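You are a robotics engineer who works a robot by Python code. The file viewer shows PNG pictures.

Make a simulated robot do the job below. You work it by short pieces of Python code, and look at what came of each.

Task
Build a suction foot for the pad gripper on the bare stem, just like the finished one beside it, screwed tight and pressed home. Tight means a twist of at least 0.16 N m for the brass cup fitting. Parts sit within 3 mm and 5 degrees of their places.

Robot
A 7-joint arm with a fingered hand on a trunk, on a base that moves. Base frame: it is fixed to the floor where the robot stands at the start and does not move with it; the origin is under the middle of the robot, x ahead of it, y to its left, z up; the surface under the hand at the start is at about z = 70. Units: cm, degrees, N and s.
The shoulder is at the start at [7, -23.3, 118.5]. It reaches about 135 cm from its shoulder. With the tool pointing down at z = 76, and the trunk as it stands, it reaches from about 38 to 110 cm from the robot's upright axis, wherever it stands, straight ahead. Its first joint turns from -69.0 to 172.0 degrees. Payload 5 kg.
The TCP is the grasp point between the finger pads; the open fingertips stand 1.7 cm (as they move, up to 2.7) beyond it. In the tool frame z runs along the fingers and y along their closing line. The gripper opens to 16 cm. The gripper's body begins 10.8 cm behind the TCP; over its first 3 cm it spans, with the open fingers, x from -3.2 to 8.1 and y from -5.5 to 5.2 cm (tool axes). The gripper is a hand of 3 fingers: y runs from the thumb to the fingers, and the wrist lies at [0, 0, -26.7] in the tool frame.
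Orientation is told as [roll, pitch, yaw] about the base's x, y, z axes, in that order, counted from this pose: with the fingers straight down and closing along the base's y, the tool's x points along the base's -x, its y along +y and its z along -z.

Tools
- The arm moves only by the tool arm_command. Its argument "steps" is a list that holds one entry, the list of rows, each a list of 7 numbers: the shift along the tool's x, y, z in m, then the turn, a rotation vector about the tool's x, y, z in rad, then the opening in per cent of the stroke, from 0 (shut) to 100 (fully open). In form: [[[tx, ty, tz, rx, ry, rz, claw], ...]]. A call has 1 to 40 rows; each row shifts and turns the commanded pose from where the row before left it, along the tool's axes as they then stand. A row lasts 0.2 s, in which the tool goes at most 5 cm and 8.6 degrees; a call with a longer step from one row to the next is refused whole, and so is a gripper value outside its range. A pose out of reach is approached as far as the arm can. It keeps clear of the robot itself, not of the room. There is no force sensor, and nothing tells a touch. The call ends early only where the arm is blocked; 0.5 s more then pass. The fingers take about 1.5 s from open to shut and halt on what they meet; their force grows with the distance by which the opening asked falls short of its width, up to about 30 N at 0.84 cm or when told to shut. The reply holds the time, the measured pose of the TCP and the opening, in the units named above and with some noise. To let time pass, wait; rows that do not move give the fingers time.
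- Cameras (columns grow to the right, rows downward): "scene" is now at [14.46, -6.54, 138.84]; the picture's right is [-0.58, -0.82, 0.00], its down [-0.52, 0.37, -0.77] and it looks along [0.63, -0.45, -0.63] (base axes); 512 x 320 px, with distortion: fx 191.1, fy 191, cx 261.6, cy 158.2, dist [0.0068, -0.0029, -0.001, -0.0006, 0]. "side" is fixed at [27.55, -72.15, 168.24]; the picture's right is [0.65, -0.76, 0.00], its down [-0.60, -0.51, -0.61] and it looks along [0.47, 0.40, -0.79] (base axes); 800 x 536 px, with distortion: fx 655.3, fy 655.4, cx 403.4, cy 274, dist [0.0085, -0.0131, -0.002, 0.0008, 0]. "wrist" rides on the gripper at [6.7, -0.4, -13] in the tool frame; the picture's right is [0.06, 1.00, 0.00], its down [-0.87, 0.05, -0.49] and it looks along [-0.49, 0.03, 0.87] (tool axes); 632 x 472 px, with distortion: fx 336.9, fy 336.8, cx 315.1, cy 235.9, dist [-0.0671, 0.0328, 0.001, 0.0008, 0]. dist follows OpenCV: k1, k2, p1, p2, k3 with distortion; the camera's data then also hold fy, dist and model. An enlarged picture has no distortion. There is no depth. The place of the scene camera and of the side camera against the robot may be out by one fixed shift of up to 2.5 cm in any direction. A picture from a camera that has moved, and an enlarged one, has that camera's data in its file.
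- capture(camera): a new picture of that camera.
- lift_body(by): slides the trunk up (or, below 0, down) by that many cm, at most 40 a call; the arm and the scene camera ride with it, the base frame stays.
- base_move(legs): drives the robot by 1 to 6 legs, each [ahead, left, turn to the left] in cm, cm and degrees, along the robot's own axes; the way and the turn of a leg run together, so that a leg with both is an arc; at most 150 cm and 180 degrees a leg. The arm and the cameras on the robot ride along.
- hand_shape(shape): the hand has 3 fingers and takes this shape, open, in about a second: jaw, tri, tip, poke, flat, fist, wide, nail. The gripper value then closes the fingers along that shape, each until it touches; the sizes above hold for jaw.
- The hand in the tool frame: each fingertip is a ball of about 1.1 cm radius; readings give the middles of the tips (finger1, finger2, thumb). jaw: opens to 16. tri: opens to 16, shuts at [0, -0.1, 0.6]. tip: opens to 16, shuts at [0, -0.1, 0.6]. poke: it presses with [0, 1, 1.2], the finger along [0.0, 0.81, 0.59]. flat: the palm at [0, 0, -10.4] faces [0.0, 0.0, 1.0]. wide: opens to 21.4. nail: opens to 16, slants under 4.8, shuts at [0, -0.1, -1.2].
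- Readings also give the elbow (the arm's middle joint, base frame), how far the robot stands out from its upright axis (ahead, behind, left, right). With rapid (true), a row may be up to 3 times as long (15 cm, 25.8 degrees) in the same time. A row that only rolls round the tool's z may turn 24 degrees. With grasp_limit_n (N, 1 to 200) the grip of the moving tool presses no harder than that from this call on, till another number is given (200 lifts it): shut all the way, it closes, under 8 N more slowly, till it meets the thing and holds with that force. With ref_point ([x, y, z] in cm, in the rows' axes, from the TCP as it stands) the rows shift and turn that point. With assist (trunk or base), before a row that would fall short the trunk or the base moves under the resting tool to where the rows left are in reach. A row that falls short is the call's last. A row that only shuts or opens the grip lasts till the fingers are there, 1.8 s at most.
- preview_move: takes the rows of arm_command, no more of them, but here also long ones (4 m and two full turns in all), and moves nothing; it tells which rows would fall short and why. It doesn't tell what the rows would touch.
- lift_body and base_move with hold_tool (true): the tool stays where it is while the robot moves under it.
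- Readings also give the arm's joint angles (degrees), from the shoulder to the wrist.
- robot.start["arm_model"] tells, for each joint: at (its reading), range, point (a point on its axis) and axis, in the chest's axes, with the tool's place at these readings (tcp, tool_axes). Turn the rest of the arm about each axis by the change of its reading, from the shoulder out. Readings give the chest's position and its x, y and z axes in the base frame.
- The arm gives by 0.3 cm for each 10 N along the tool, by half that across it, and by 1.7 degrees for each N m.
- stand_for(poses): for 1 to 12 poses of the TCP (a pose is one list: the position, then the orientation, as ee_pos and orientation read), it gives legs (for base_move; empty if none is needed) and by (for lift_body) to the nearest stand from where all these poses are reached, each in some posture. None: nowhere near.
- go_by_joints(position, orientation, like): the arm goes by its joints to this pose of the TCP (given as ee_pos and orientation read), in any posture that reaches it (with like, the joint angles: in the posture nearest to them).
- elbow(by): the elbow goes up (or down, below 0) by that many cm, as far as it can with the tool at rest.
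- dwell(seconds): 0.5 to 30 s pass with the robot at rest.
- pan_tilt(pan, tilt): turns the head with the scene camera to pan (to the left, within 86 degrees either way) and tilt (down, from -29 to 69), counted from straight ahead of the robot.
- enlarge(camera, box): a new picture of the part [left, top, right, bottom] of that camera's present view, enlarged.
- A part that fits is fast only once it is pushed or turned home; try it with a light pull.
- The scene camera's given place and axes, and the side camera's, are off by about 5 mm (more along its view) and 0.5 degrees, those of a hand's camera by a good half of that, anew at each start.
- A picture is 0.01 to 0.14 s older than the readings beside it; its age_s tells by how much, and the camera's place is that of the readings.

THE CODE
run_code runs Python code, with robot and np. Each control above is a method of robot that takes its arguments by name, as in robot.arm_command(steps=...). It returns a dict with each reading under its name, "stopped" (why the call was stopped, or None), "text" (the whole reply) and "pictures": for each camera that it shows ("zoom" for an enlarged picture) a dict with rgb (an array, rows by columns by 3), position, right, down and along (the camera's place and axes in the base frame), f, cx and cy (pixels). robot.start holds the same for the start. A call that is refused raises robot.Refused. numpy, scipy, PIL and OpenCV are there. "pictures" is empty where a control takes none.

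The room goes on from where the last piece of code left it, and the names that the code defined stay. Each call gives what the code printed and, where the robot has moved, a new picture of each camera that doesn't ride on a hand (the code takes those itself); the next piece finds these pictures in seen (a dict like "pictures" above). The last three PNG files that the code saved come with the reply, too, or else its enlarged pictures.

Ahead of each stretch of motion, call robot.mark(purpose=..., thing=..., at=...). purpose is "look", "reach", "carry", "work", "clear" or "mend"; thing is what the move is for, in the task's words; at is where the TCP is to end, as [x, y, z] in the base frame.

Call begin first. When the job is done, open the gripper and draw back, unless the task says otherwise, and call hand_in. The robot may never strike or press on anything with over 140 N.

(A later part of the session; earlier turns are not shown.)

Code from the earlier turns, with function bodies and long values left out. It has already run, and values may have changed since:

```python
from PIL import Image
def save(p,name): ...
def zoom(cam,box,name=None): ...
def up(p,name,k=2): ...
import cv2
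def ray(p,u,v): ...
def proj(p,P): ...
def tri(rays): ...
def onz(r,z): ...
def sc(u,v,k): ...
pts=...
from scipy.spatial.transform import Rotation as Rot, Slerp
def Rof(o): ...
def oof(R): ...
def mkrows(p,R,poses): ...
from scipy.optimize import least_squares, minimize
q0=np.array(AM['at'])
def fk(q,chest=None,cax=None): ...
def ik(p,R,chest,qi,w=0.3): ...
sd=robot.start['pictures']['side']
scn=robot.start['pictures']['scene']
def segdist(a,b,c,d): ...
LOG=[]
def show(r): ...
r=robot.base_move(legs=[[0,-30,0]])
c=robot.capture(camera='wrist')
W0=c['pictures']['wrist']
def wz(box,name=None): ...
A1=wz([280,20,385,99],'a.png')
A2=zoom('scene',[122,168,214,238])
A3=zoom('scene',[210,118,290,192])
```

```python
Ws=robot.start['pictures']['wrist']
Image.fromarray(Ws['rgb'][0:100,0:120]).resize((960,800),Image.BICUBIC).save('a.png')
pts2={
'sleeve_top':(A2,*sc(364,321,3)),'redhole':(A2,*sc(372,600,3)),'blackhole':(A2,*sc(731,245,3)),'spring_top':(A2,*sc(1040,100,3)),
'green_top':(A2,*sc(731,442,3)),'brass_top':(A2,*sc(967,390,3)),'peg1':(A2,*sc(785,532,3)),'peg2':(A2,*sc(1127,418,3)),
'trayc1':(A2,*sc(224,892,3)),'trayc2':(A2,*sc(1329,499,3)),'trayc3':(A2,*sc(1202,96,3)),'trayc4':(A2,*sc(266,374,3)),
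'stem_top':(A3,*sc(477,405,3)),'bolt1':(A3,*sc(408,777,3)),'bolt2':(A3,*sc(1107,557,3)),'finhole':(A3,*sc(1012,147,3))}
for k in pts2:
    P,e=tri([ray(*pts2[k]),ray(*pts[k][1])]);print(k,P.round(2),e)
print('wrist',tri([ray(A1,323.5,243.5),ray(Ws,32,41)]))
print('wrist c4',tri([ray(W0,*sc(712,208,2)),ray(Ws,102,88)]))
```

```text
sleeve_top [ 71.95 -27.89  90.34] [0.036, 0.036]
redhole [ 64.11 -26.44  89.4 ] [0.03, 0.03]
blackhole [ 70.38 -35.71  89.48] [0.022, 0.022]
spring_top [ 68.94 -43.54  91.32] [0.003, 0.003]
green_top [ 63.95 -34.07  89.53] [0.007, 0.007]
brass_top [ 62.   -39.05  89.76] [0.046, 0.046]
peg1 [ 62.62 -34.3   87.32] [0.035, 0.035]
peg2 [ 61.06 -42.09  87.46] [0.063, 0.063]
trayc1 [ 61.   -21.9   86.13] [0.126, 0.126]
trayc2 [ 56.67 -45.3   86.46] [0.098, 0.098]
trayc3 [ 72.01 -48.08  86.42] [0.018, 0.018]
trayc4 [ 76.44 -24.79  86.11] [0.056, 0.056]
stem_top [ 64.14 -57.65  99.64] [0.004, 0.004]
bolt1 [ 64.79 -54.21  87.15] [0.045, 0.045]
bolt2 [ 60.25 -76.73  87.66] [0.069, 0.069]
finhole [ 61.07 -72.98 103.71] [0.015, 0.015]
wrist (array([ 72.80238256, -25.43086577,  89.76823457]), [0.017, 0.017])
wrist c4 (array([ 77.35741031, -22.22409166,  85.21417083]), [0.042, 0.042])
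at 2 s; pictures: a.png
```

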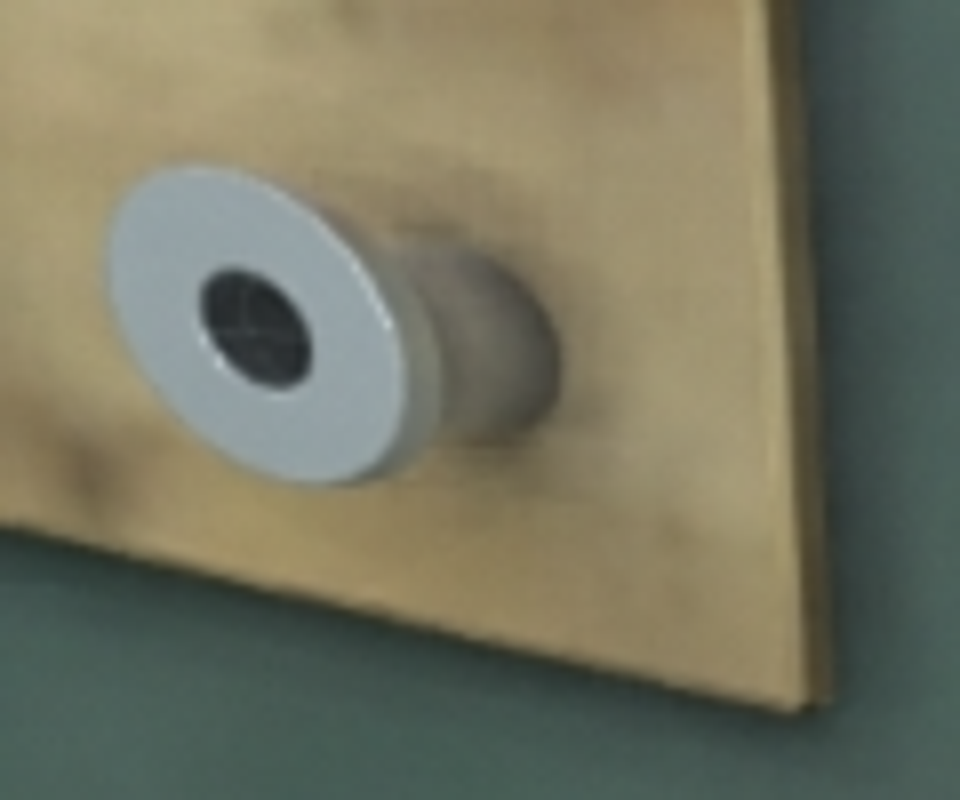

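```python
class St: pass
S=St();S.p=np.array(r['ee_pos'],float);S.R=Rof(r['orientation']);S.w=100.;S.last=r
def path(wps,v=18.,wv=40.,nmin=2,blend=0.):
    """wps: list of (pos, R or None, opening% or None); smooth eased path from the commanded pose"""
    P=[S.p];Q=[S.R];Wd=[S.w]
    for (p,R,w) in wps:
        P.append(np.array(p,float));Q.append(Q[-1] if R is None else R);Wd.append(Wd[-1] if w is None else w)
    d=[max(np.linalg.norm(P[i+1]-P[i])/v,np.degrees(Rot.from_matrix(Q[i].T@Q[i+1]).magnitude())/wv,abs(Wd[i+1]-Wd[i])/70.,1e-3) for i in range(len(P)-1)]
    T=np.r_[0,np.cumsum(d)]
    ss=np.linspace(0,T[-1],400)
    PP=np.stack([np.interp(ss,T,np.array(P)[:,k]) for k in range(3)],1)
    if blend>0:
        from scipy.ndimage import uniform_filter1d
        n=max(1,int(blend/v/T[-1]*400));ext=np.r_[2*PP[0]-PP[n:0:-1],PP,2*PP[-1]-PP[-2:-n-2:-1]]
        PP=uniform_filter1d(ext,2*(n//2)+1,axis=0)[n:n+400]
    sl=Slerp(T,Rot.from_matrix(np.array(Q)))
    N=max(nmin,int(np.ceil(T[-1]*1.3/0.2)))
    a=0.22;out=[]
    for i in range(1,N+1):
        u=i/N;vm=1/(1-a)
        s=vm*u*u/(2*a) if u<a else (1-vm*(1-u)**2/(2*a) if u>1-a else vm*(u-a/2))
        t=min(s*T[-1],T[-1])
        out.append((np.array([np.interp(t,ss,PP[:,k]) for k in range(3)]),sl([t]).as_matrix()[0],float(np.interp(t,T,Wd))))
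    return out
def run(poses,quiet=False,**kw):
    assert len(poses)<=40,len(poses)
    rows=mkrows(S.p,S.R,poses)
    r=robot.arm_command(steps=[rows],**kw)
    S.p,S.R,S.w=poses[-1][0].copy(),poses[-1][1].copy(),poses[-1][2];S.last=r
    LOG.append((S.p.copy(),S.R.copy(),S.w,{k:v for k,v in r.items() if k!='pictures'}))
    if not quiet:
        show(r);print('cmd',S.p.round(2),oof(S.R).round(1),'err',(np.array(r['ee_pos'])-S.p).round(2),'pics',list(r['pictures']))
    return r
def pct(cm): return cm/16*100
def Y(yaw): return Rof([0,0,yaw])
robot.mark(purpose='reach',thing='grey flanged sleeve',at=[72.8,-25.4,96])
r=run(path([([73.2,-25.5,102],Y(0),pct(7)),([72.8,-25.4,96],Y(0),pct(5.6))],v=16,wv=30,blend=4))
print(r['text'])
B0=robot.capture(camera='wrist')['pictures']['wrist'];up(B0,'w.png',2)
print(B0['position'],robot.capture(camera='wrist')['pictures']['wrist']['position'])
```

```text
{'t': 5.1, 'stopped': None, 'ee_pos': [72.74, -25.51, 96.11], 'orientation': [0.1, 0.1, -0.1], 'width': 5.36, 'fingertips': [[1.48, 3.74, 0.62], [-1.46, 3.69, 0.65], [-0.01, -3.93, 0.55]], 'joint angles': [121.5, 13.2, -116.7, 102.1, -65.1, 25.8, 87.5]}
cmd [ 72.8 -25.4  96. ] [0. 0. 0.] err [-0.06 -0.11  0.11] pics []
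t: 5.1
ee_pos: [72.74, -25.51, 96.11]
orientation: [0.1, 0.1, -0.1]
width: 5.36
shape: jaw
fingertips: [[1.48, 3.74, 0.62], [-1.46, 3.69, 0.65], [-0.01, -3.93, 0.55]]
joint angles: [121.5, 13.2, -116.7, 102.1, -65.1, 25.8, 87.5]
elbow: [55.12, -62.93, 145.95]
joints allow a turn about the tool's z of: [90.0, -270.0]
trunk travel left (down, up): [-57.5, 36.5]
robot x, y, heading: [-0.03, -29.59, -0.2]
stands out: [78.0, 28.0, 28.0, 41.4]
chest position: [0.55, -30.25, 118.46]
chest axes: [[1.0, -0.0022, -0.0047], [0.0023, 1.0, 0.0021], [0.0047, -0.0021, 1.0]]
head pan, tilt: [-35.4, 39.0]
[ 66.18 -25.91 109.07] [ 66.18 -25.91 109.07]
at 5 s; pictures: scene, side, w.png
```

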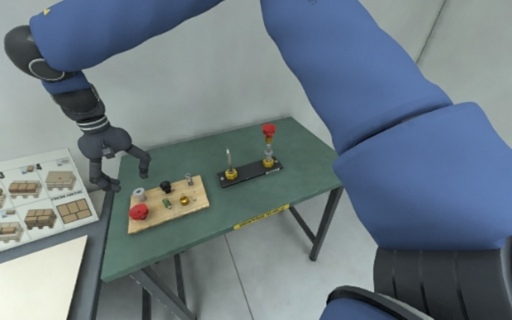

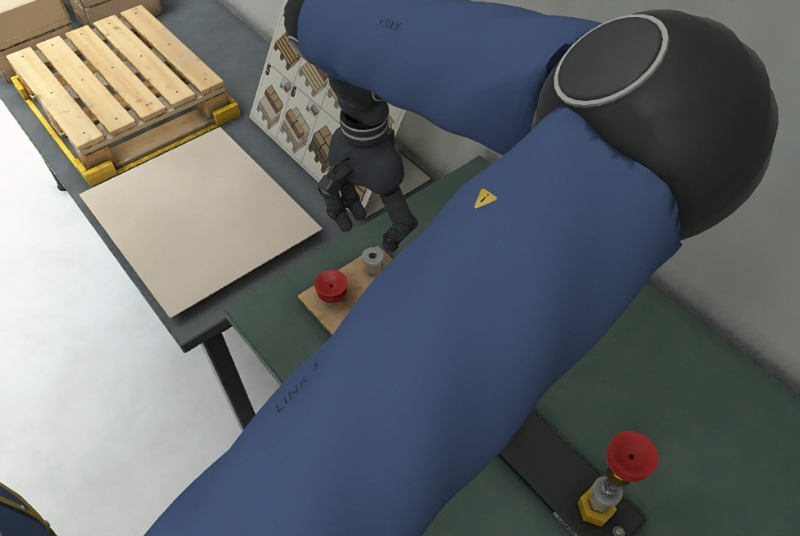

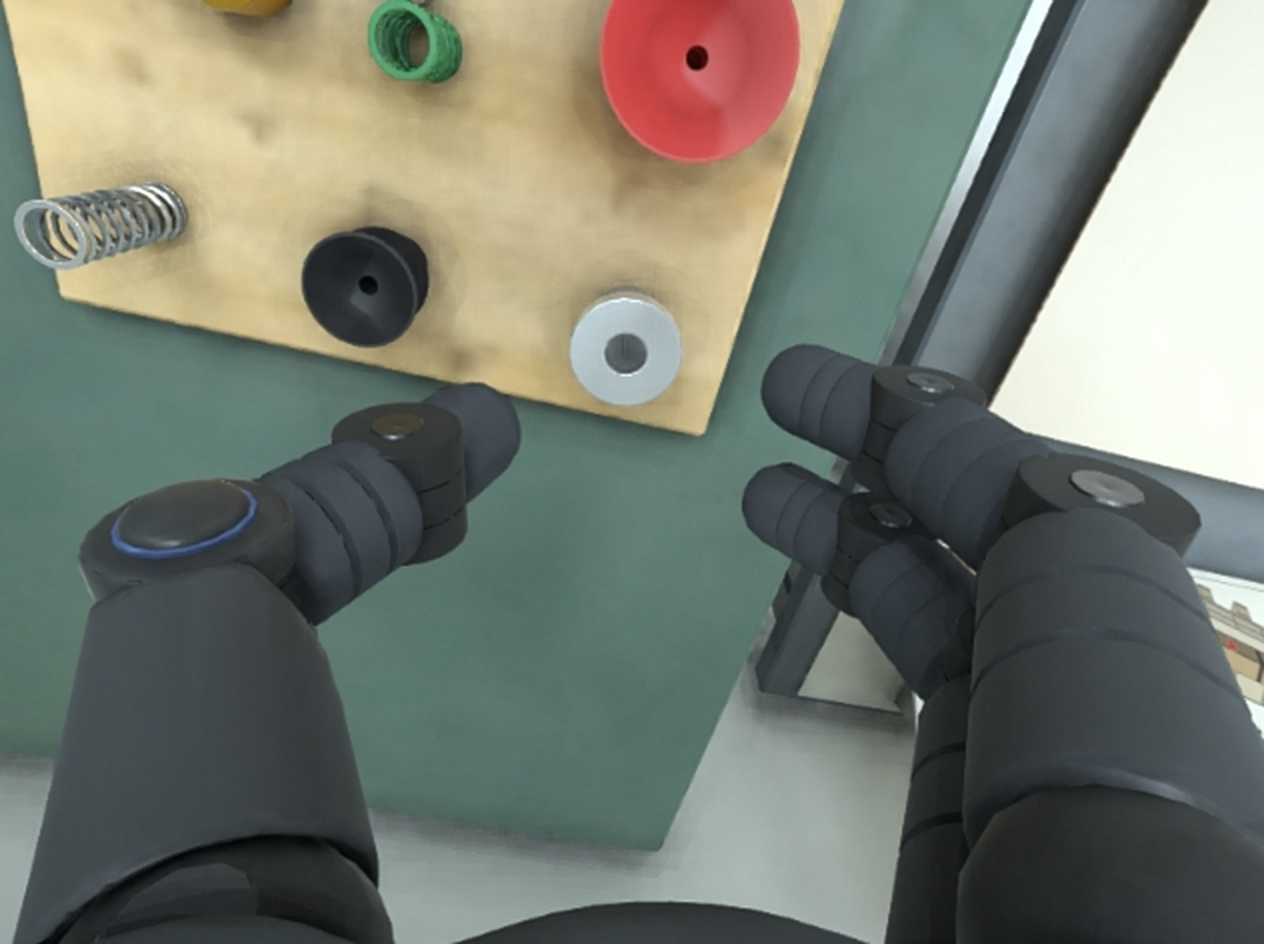

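```python
B1=wz([260,135,365,214],'a.png')
B2=wz([0,75,105,154],'b.png')
B3=zoom('scene',[75,135,175,225]);up(B3,'c.png',3)
B4=wz([285,0,415,97]);save(B4,'d_red.png')
```

```text
at 5 s; pictures: b.png, c.png, d_red.png
```

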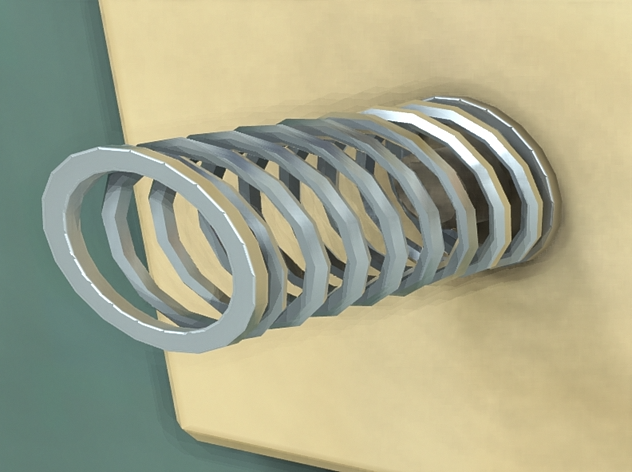

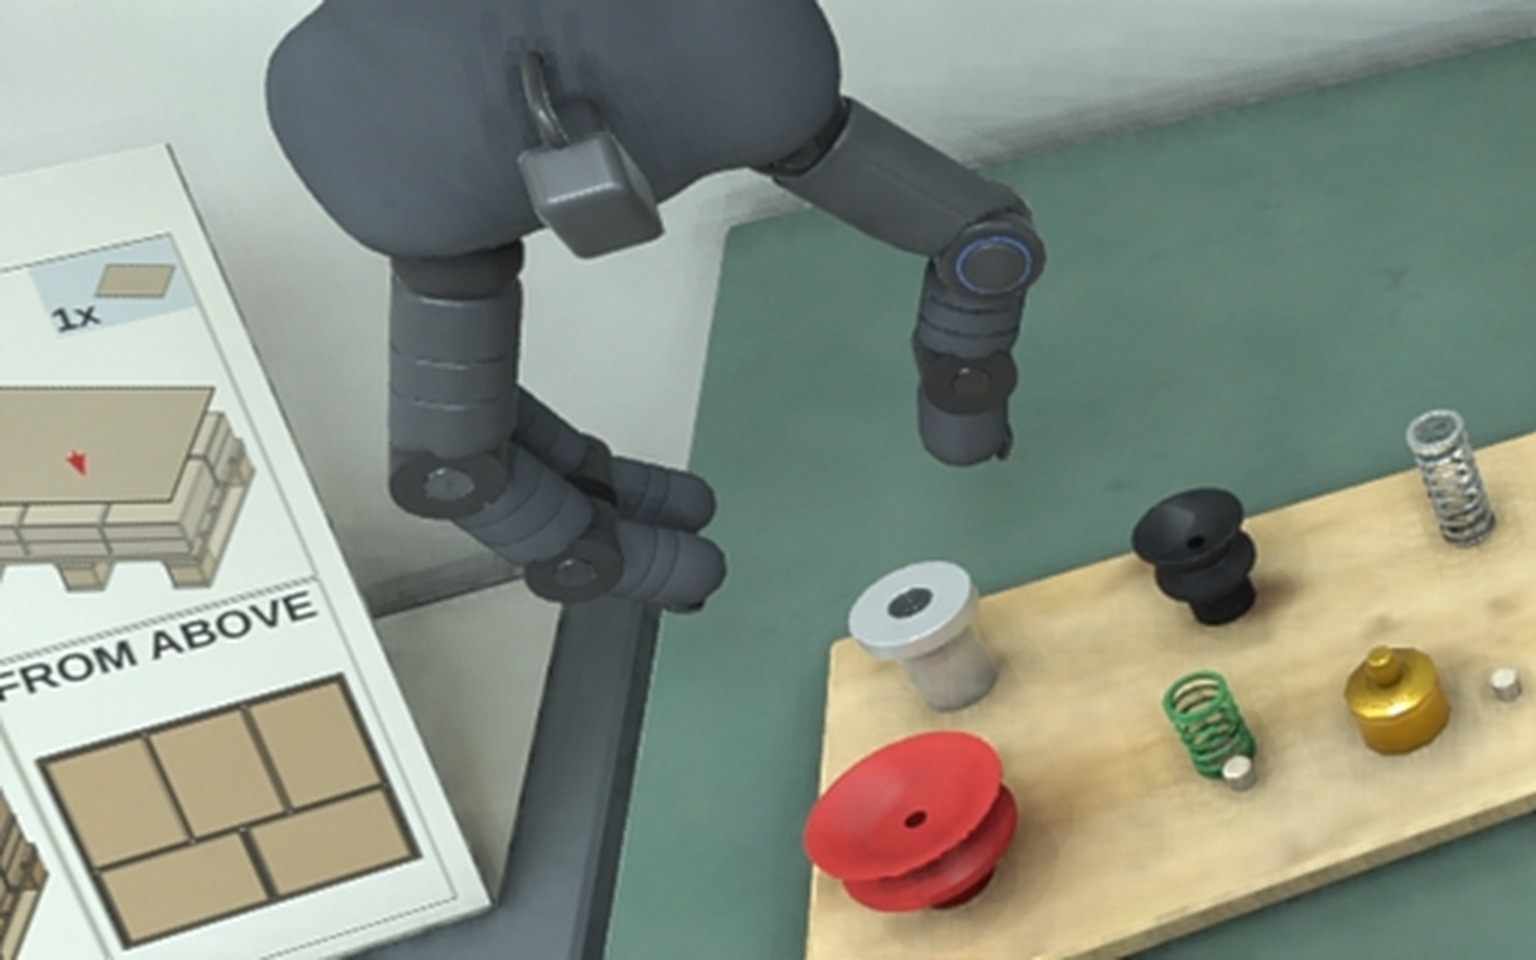

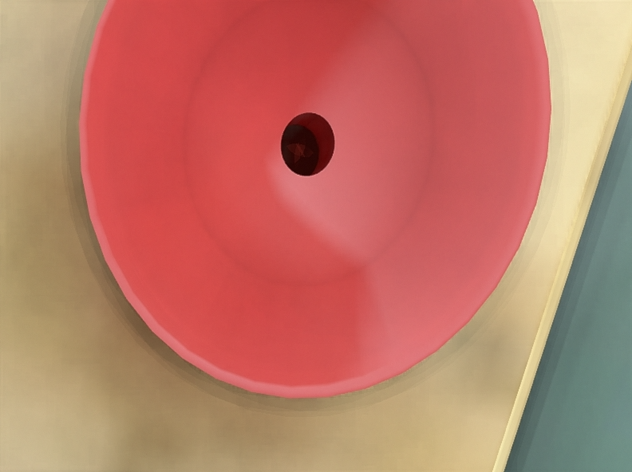

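```python
from scipy.ndimage import map_coordinates, gaussian_filter
def circ(c,rad,n=(0,0,1),a=None):
    n=np.array(n,float);n/=np.linalg.norm(n);u=np.cross([0,1,0],n);u/=np.linalg.norm(u);v=np.cross(n,u)
    a=np.linspace(0,2*np.pi,72,endpoint=False) if a is None else np.radians(a)
    return np.array(c)+rad*(np.cos(a)[:,None]*u+np.sin(a)[:,None]*v)
def edges(p,c,rad,a=None,sw=8,n=(0,0,1),sig=1.0,thr=3):
    im=gaussian_filter(p['rgb'].astype(float),(sig,sig,0))
    uv=proj(p,circ(c,rad,n,a));uv2=proj(p,circ(c,rad*1.02,n,a));out=[]
    for x,x2 in zip(uv,uv2):
        d=(x2-x)/np.linalg.norm(x2-x);s=np.arange(-sw,sw+.01,.25);L=x+s[:,None]*d
        if L[:,0].min()<1 or L[:,1].min()<1 or L[:,0].max()>im.shape[1]-2 or L[:,1].max()>im.shape[0]-2: continue
        pr=np.stack([map_coordinates(im[...,k],[L[:,1],L[:,0]],order=1) for k in range(3)],1)
        g=np.linalg.norm(np.gradient(gaussian_filter(pr,(2,0)),.25,axis=0),axis=1);i=g.argmax()
        if g[i]>thr and 1<i<len(s)-2: out.append(L[i])
    return np.array(out)
def fitz(p,E,z):
    X=np.array([onz(ray(p,*e),z) for e in E])[:,:2]
    s=least_squares(lambda t:np.linalg.norm(X-t[:2],axis=1)-t[2],[*X.mean(0),1],loss='soft_l1',f_scale=.01)
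    return s.x,np.median(abs(s.fun))
def fitc(p,c,rad,a=None,sw=10,**k):
    c=np.array(c,float)
    for w in (sw,sw/2,3):
        E=edges(p,c,rad,a,w,**k);x,e=fitz(p,E,c[2]);c[:2]=x[:2];rad=x[2]
    return c,rad,e,E
def draw(p,items,name,k=2):
    im=cv2.resize(p['rgb'],None,fx=k,fy=k,interpolation=cv2.INTER_CUBIC).copy()
    for P,col in items:
        P=np.array(P);uv=P if P.shape[-1]==2 else proj(p,P)
        for u,v in np.atleast_2d(uv): cv2.circle(im,(int(round((u+.5)*k-.5)),int(round((v+.5)*k-.5))),1,col,-1)
    Image.fromarray(im).save(name)
c0=onz(ray(B0,*sc(626,352,2)),89.77);print(c0)
cB,rB,e,EB=fitc(B1,c0,1.65,sw=20);print(cB,rB,e)
cBi,rBi,e,EBi=fitc(B1,cB,0.65);print(cBi,rBi,e)
cA,rA,e,EA=fitc(A1,[72.8,-25.43,89.77],1.65);print(cA,rA,e)
print(tri([ray(A1,*proj(A1,cA)[0]),ray(B1,*proj(B1,cB)[0]),ray(Ws,31.6,40.6)]))
print(tri([ray(A1,*proj(A1,cA)[0]),ray(B1,*proj(B1,cB)[0])]))
print('spring',tri([ray(B2,148,249),ray(W0,*sc(340,36,2))]))
print('c3',tri([ray(B2,181,428),ray(W0,*sc(299,105,2))]))
print('c4',tri([ray(B0,*sc(704,434,2)),ray(W0,*sc(712,208,2)),ray(Ws,99.5,88.5)]))
draw(B1,[(EB,(255,0,0)),(EBi,(255,0,0))],'a.png')
```

```text
[ 72.88013614 -25.59888379  89.77      ]
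[ 72.96997638 -25.59986284  89.77      ] 1.6811570058151215 0.005920000897327471
[ 72.95507512 -25.59752532  89.77      ] 0.6398832262923451 0.0018254942842941269
[ 72.81708467 -25.43850437  89.77      ] 1.641688854513379 0.004226239098628515
(array([ 72.83629745, -25.49725856,  89.81591363]), [0.06, 0.151, 0.103])
(array([ 72.79940672, -25.53629445,  90.27497869]), [0.073, 0.073])
spring (array([ 70.02076705, -40.99147213,  90.9761102 ]), [0.025, 0.025])
c3 (array([ 73.14405139, -45.60303393,  85.91936706]), [0.001, 0.001])
c4 (array([ 77.36397894, -22.29726409,  85.67401793]), [0.076, 0.029, 0.049])
at 5 s; pictures: a.png
```

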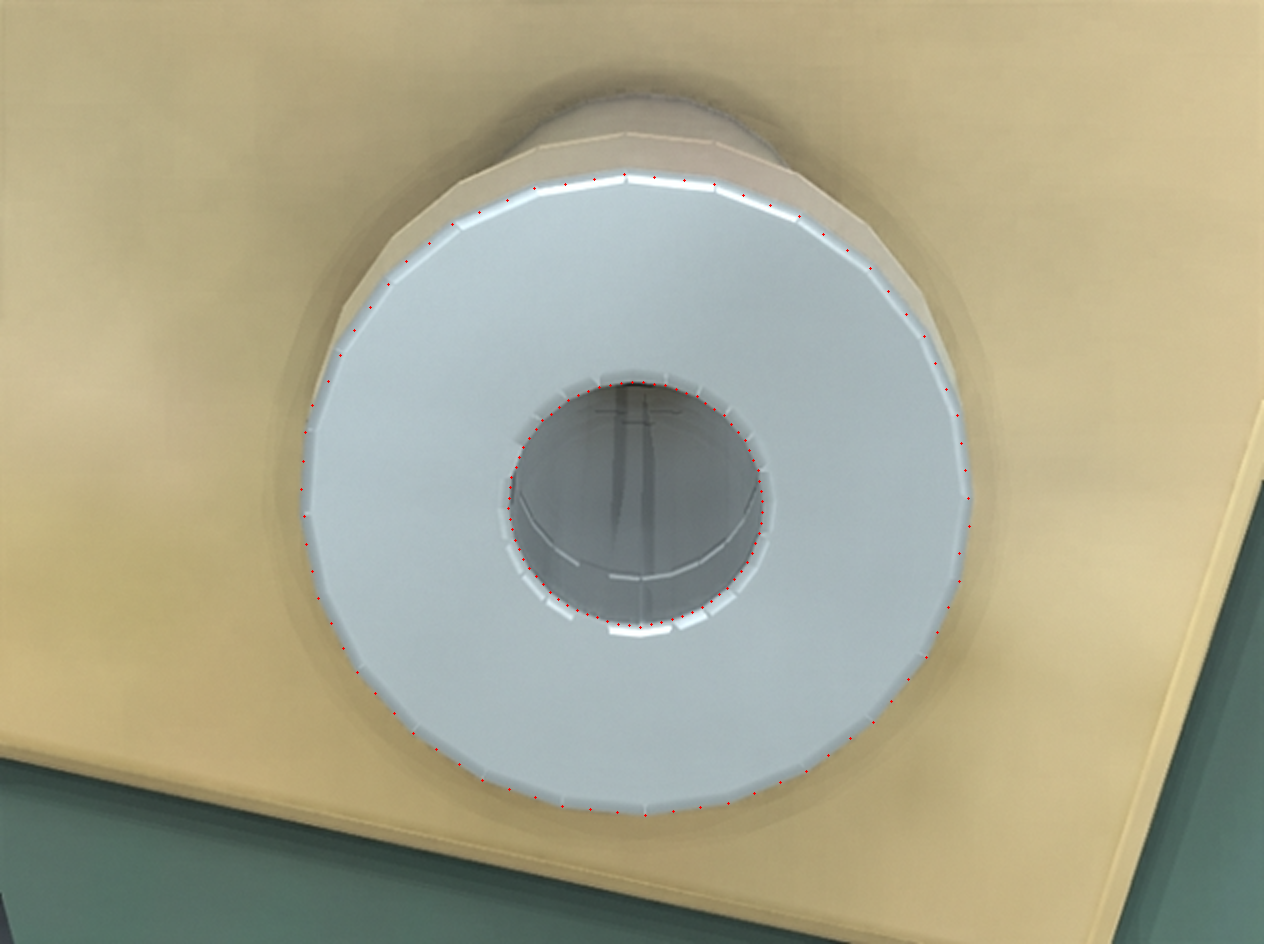

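```python
def tips(r):
    return np.array(r['ee_pos'])+np.array(r['fingertips'])@Rof(r['orientation']).T
def sph(p,c,rad=1.1):
    n=np.array(c)-p['position'];D=np.linalg.norm(n);n/=D
    return circ(np.array(c)-n*rad*rad/D,rad*np.sqrt(1-(rad/D)**2),n)
rB_=S.last;TP=tips(rB_);print(TP)
B5=wz([190,150,450,345])
draw(B5,[(sph(B5,t),(255,0,0)) for t in TP],'a.png',2)
B6=zoom('scene',[100,160,160,205])
off=np.array([0.85,2.46,-0.3])
draw(B6,[(sph(B6,t-off),(255,0,0)) for t in TP]+[(circ(np.array([72.8,-25.55,90.3])-off,1.6),(255,255,0))],'b.png',3)
B7=zoom('side',[310,170,440,290])
draw(B7,[(sph(B7,t-off),(255,0,0)) for t in TP]+[(circ(np.array([72.8,-25.55,90.3])-off,1.6),(255,255,0))],'c.png',2)
```

```text
[[ 71.26546321 -21.76634434  95.49911249]
 [ 74.20531456 -21.82142299  95.46389405]
 [ 72.74217062 -29.43904386  95.55312509]]
at 5 s; pictures: a.png, b.png, c.png
```

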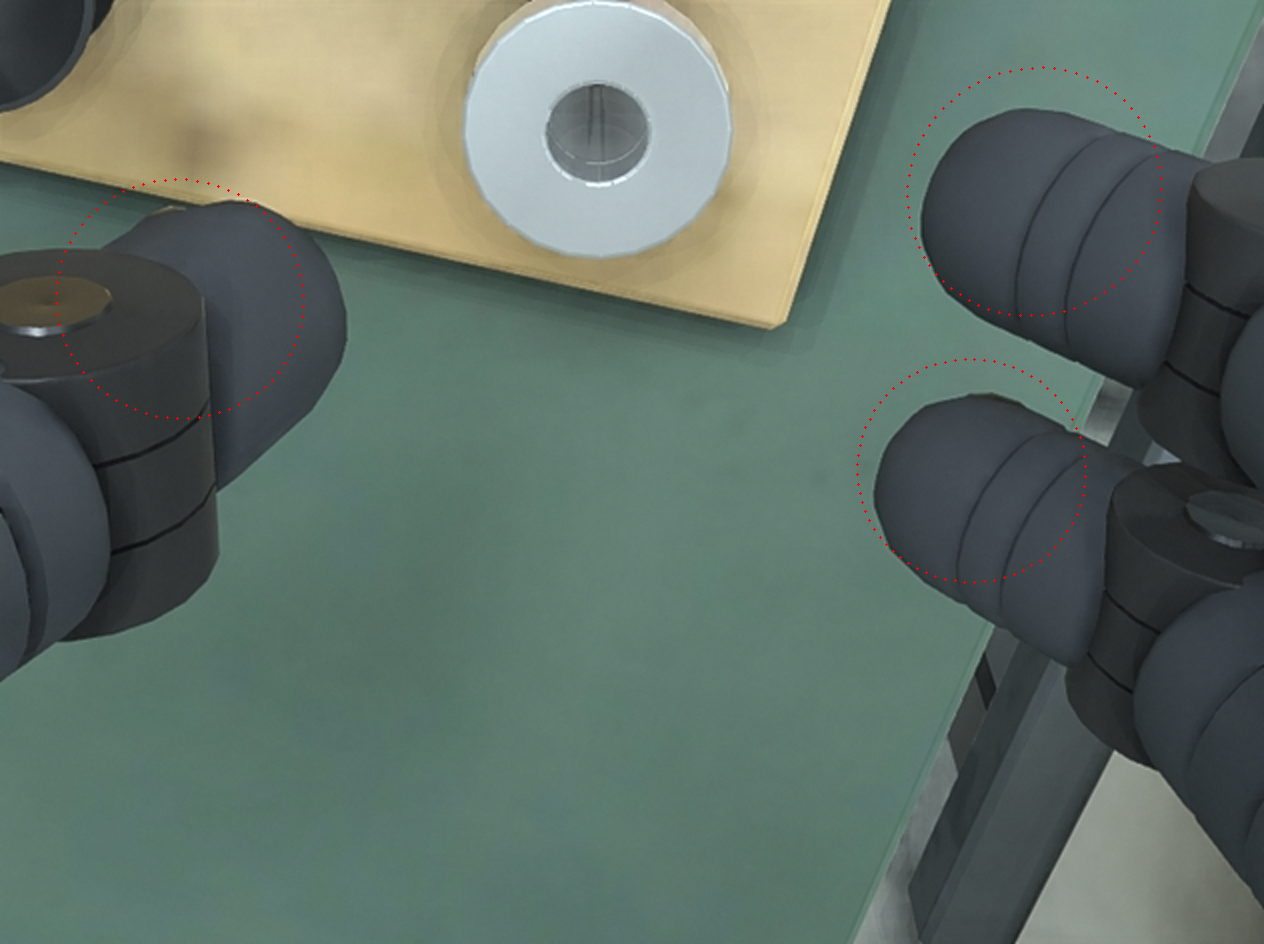

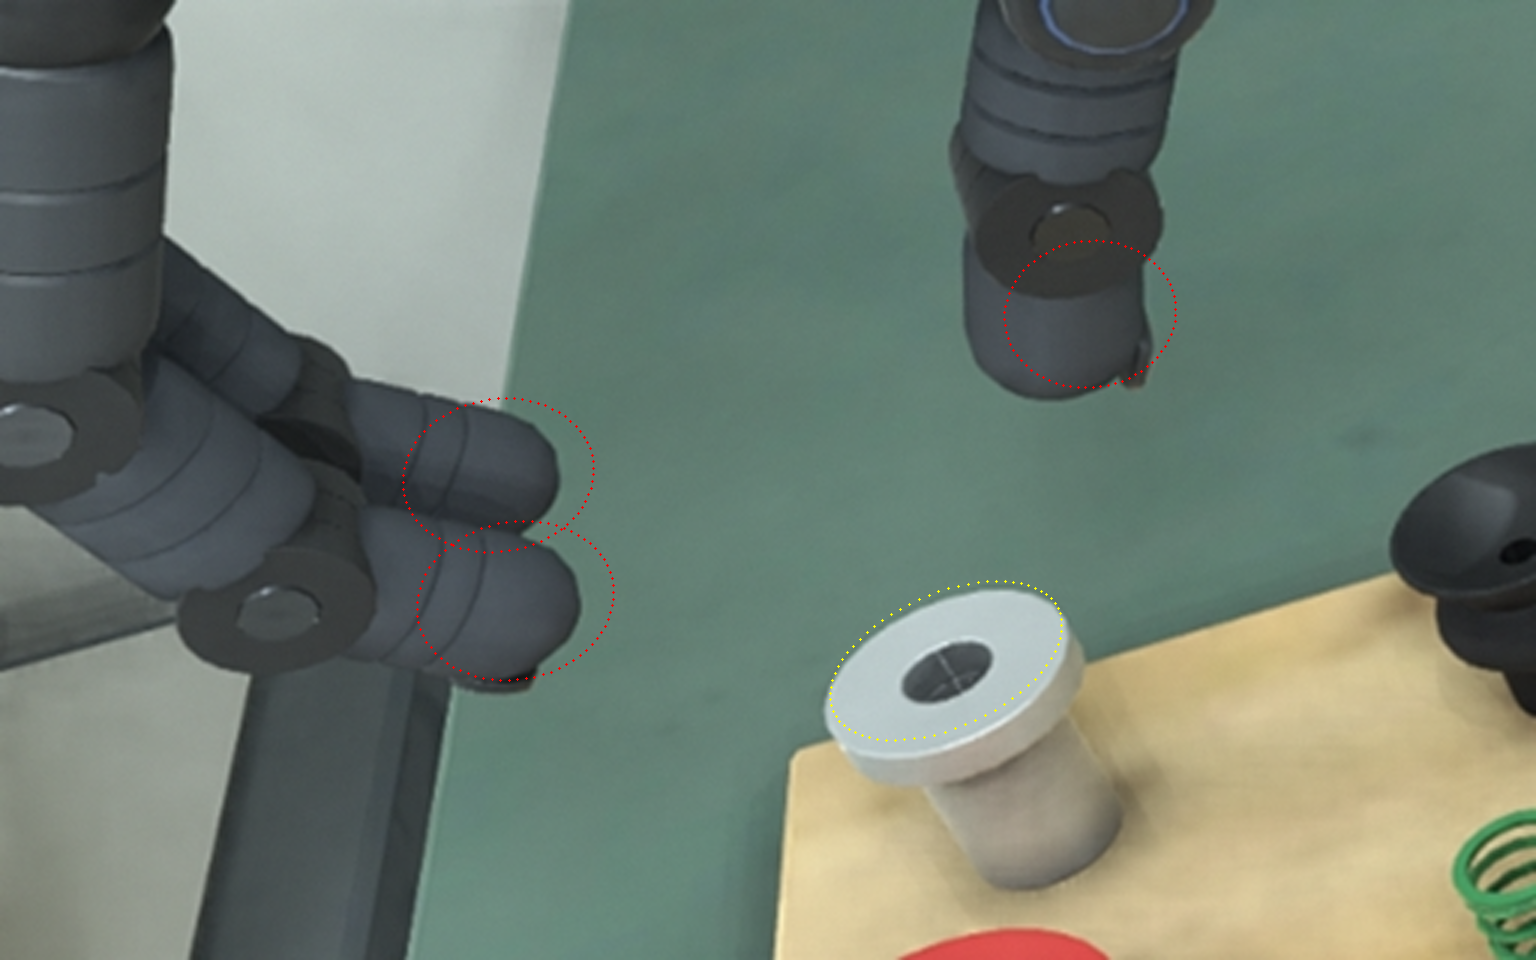

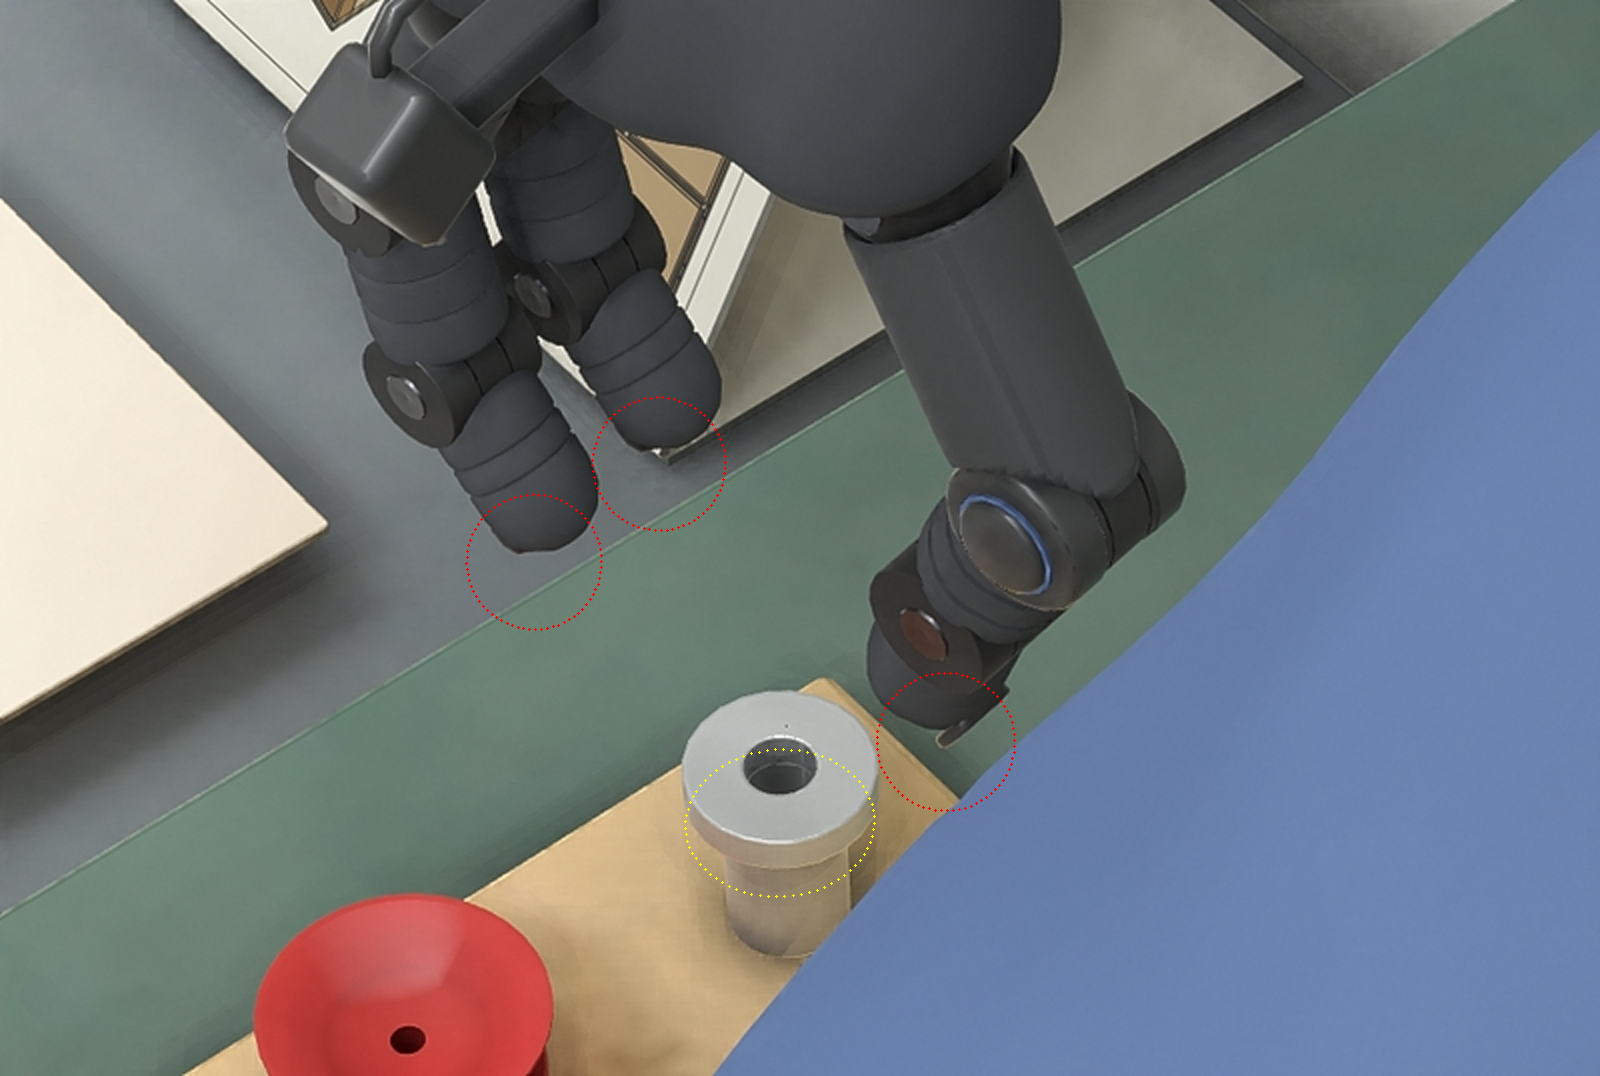

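```python
robot.mark(purpose='reach',thing='grey flanged sleeve',at=[72.65,-26.0,88.55])
ps=path([([72.65,-26.0,93],None,pct(4.8)),([72.65,-26.0,88.55],None,pct(4.6))],v=9,blend=2)
r=run(ps)
C0=robot.capture(camera='wrist')['pictures']['wrist']
C1=wz([200,150,420,315],'a.png')
C2s=zoom('scene',[108,172,168,217]);up(C2s,'b.png',2)
print(C0['position'])
```

```text
{'t': 6.7, 'stopped': None, 'ee_pos': [72.52, -25.99, 88.65], 'orientation': [0.1, 0.1, -0.1], 'width': 4.65, 'fingertips': [[1.47, 3.34, 0.5], [-1.42, 3.34, 0.54], [0.0, -3.47, 0.42]], 'joint angles': [116.4, 13.1, -118.8, 103.2, -62.6, 19.9, 88.3]}
cmd [ 72.65 -26.    88.55] [0. 0. 0.] err [-0.13  0.01  0.1 ] pics []
[ 66.01 -26.37 101.55]
at 7 s; pictures: scene, side, a.png, b.png
```

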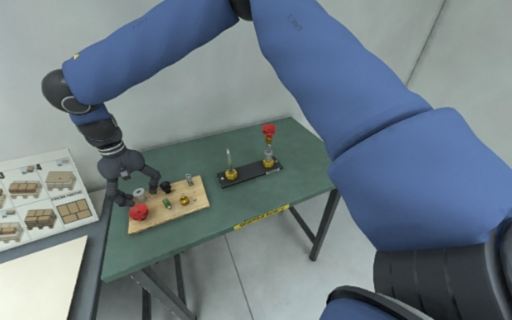

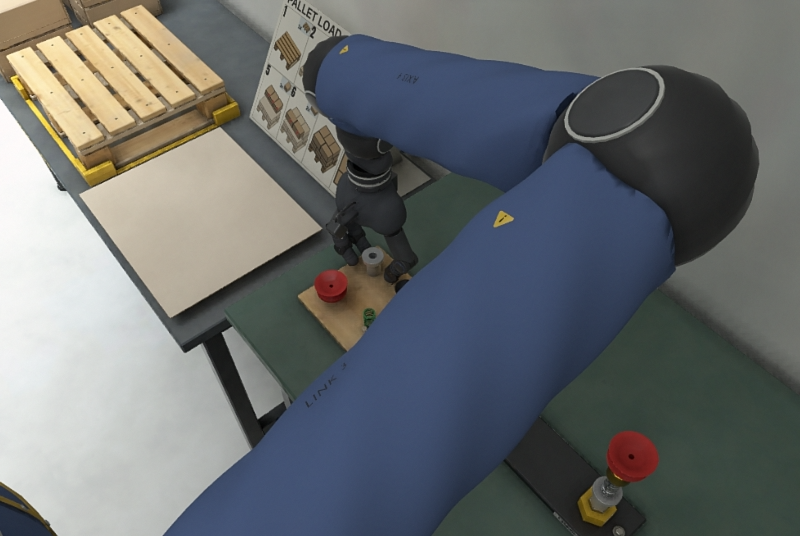

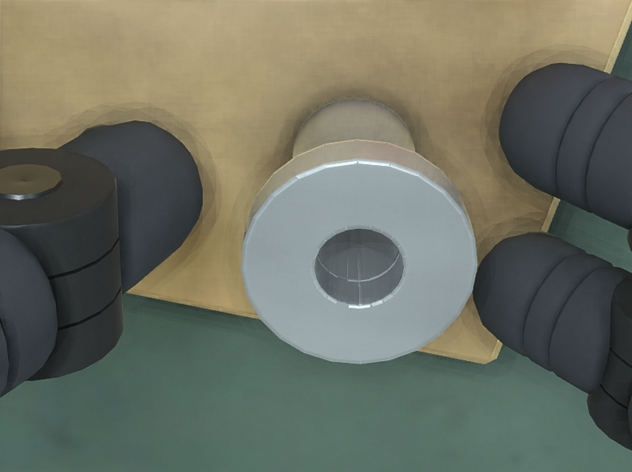

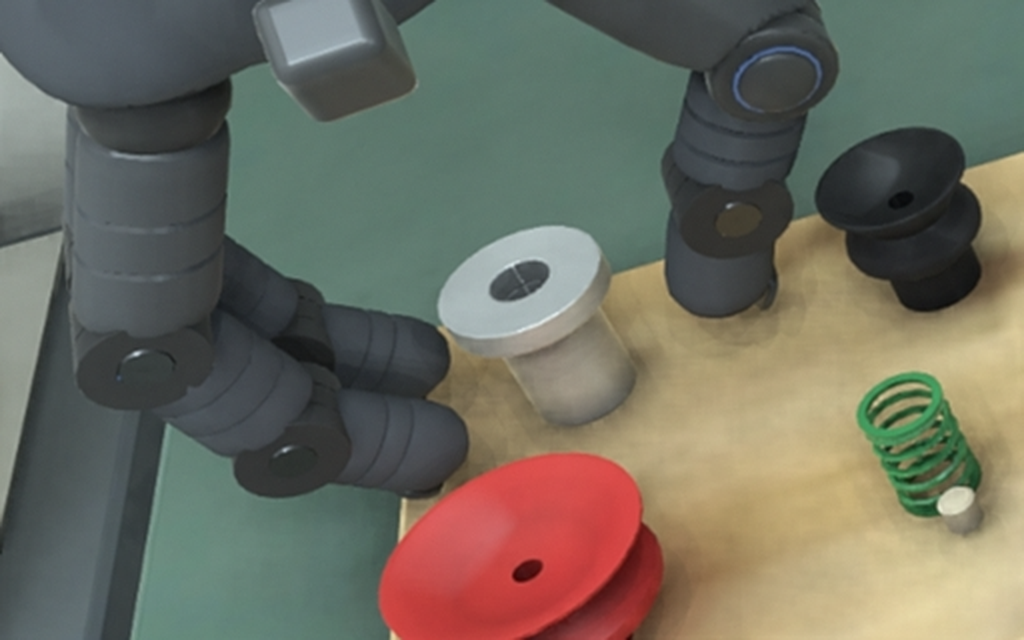

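```python
c0=onz(ray(C1,359,265),90.3)
cC,rC,e,EC=fitc(C1,c0,1.6,sw=12);print(cC,rC,e)
cCi,rCi,e,ECi=fitc(C1,c0,.62,sw=8);print(cCi,rCi,e)
for z in (90.0,90.2,90.4,90.6):
    print(z,[fitz(p,E,z)[0].round(3) for p,E in ((A1,EA),(B1,EB),(C1,EC),(B1,EBi),(C1,ECi))])
def grip(w,lim=None,n=1):
    kw={} if lim is None else {'grasp_limit_n':lim}
    return run([(S.p,S.R,w)]*n,**kw)
r=grip(0,12)
D1=wz([200,150,420,315],'a.png')
D2=zoom('scene',[108,172,168,217]);up(D2,'b.png',2)
```

```text
[ 72.63875204 -25.56052189  90.3       ] 1.6153800285167679 0.004857870092225491
[ 72.63342416 -25.56227124  90.3       ] 0.6082000483957358 0.0006327316087345047
90.0 [array([ 72.812, -25.45 ,   1.632]), array([ 72.889, -25.604,   1.661]), array([ 72.816, -25.539,   1.658]), array([ 72.874, -25.601,   0.632]), array([ 72.81 , -25.541,   0.624])]
90.2 [array([ 72.808, -25.46 ,   1.623]), array([ 72.819, -25.607,   1.644]), array([ 72.698, -25.553,   1.63 ]), array([ 72.804, -25.604,   0.626]), array([ 72.692, -25.555,   0.614])]
90.4 [array([ 72.804, -25.47 ,   1.614]), array([ 72.748, -25.61 ,   1.626]), array([ 72.58 , -25.568,   1.601]), array([ 72.734, -25.608,   0.619]), array([ 72.575, -25.569,   0.603])]
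90.6 [array([ 72.8  , -25.48 ,   1.605]), array([ 72.678, -25.613,   1.609]), array([ 72.462, -25.582,   1.572]), array([ 72.664, -25.611,   0.612]), array([ 72.457, -25.584,   0.592])]
{'t': 8.7, 'stopped': None, 'ee_pos': [72.54, -26.01, 88.66], 'orientation': [0.1, 0.1, -0.1], 'width': 1.2, 'fingertips': [[1.55, 1.68, 0.46], [-1.52, 1.55, 0.62], [0.05, -1.54, 0.42]], 'joint angles': [116.4, 13.2, -118.8, 103.2, -62.6, 19.9, 88.3]}
cmd [ 72.65 -26.    88.55] [0. 0. 0.] err [-0.11 -0.01  0.11] pics []
at 9 s; pictures: scene, side, a.png, b.png
```

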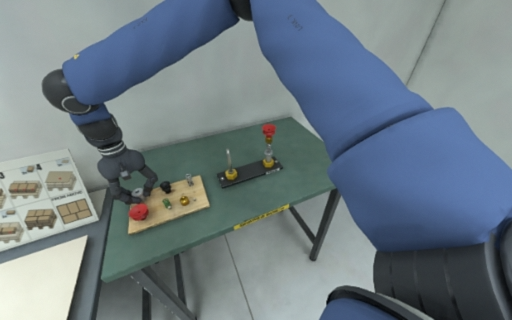

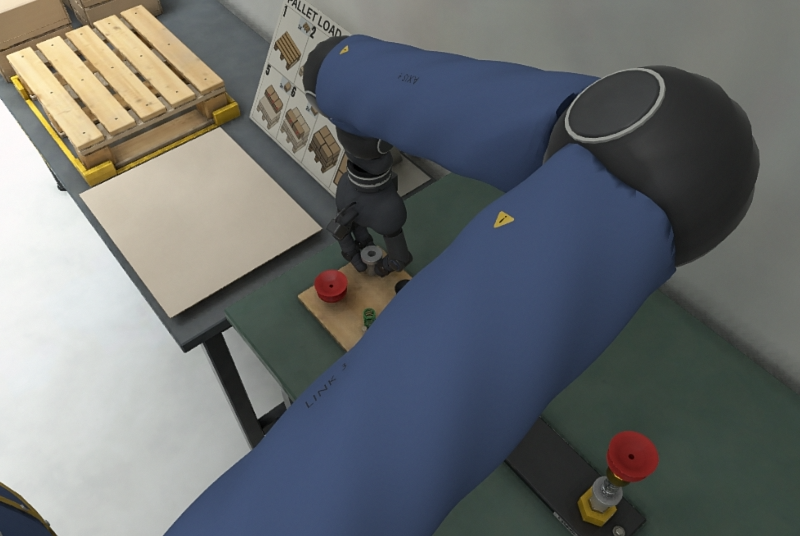

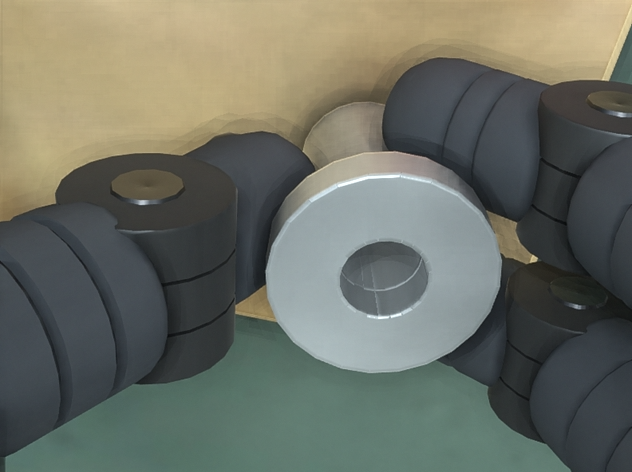

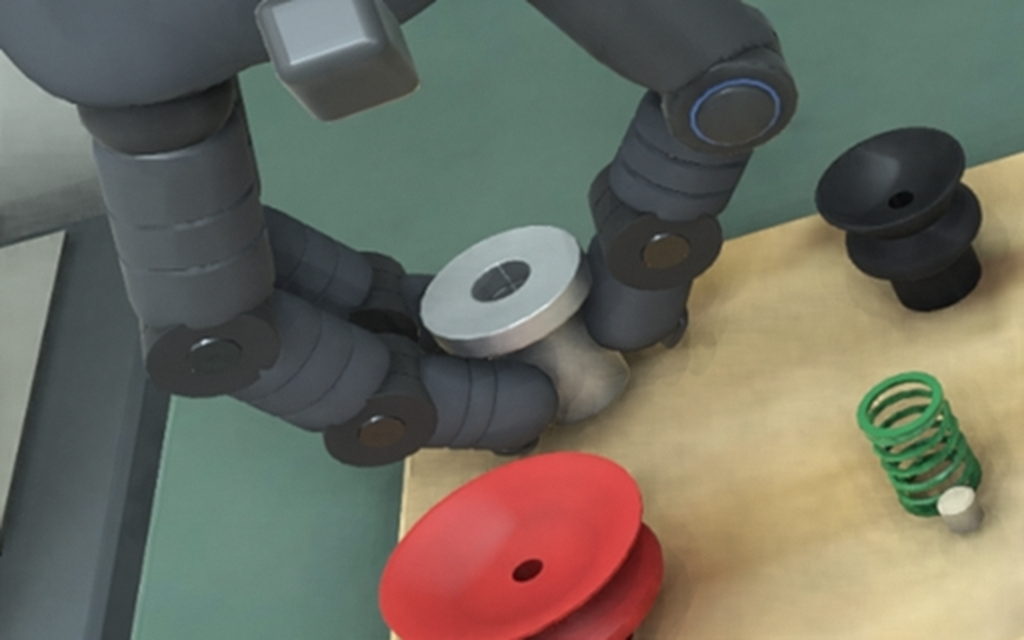

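```python
robot.mark(purpose='carry',thing='grey flanged sleeve',at=[66.0,-49,107])
ps=path([([72.65,-26.0,91.0],None,None)],v=5)[:-1]
p_keep=S.p.copy();S.p=ps[-1][0].copy()
ps2=path([([72.65,-26.0,96],None,None),([70,-36,104],None,None),([66.0,-49,107],None,None)],v=18,blend=6)
S.p=p_keep
r=run(ps+ps2)
E0=robot.capture(camera='wrist')['pictures']['wrist'];up(E0,'w.png',2);rE=r
E1=wz([200,150,420,315],'a.png')
```

```text
{'t': 12.1, 'stopped': None, 'ee_pos': [65.95, -49.13, 107.02], 'orientation': [0.2, 0.0, -0.1], 'width': 1.15, 'fingertips': [[1.5, 1.48, 0.53], [-1.49, 1.56, 0.62], [0.05, -1.54, 0.42]], 'joint angles': [136.1, 36.3, -121.1, 117.0, -72.4, 31.2, 75.5]}
cmd [ 66. -49. 107.] [0. 0. 0.] err [-0.05 -0.13  0.02] pics []
at 12 s; pictures: scene, side, w.png, a.png
```

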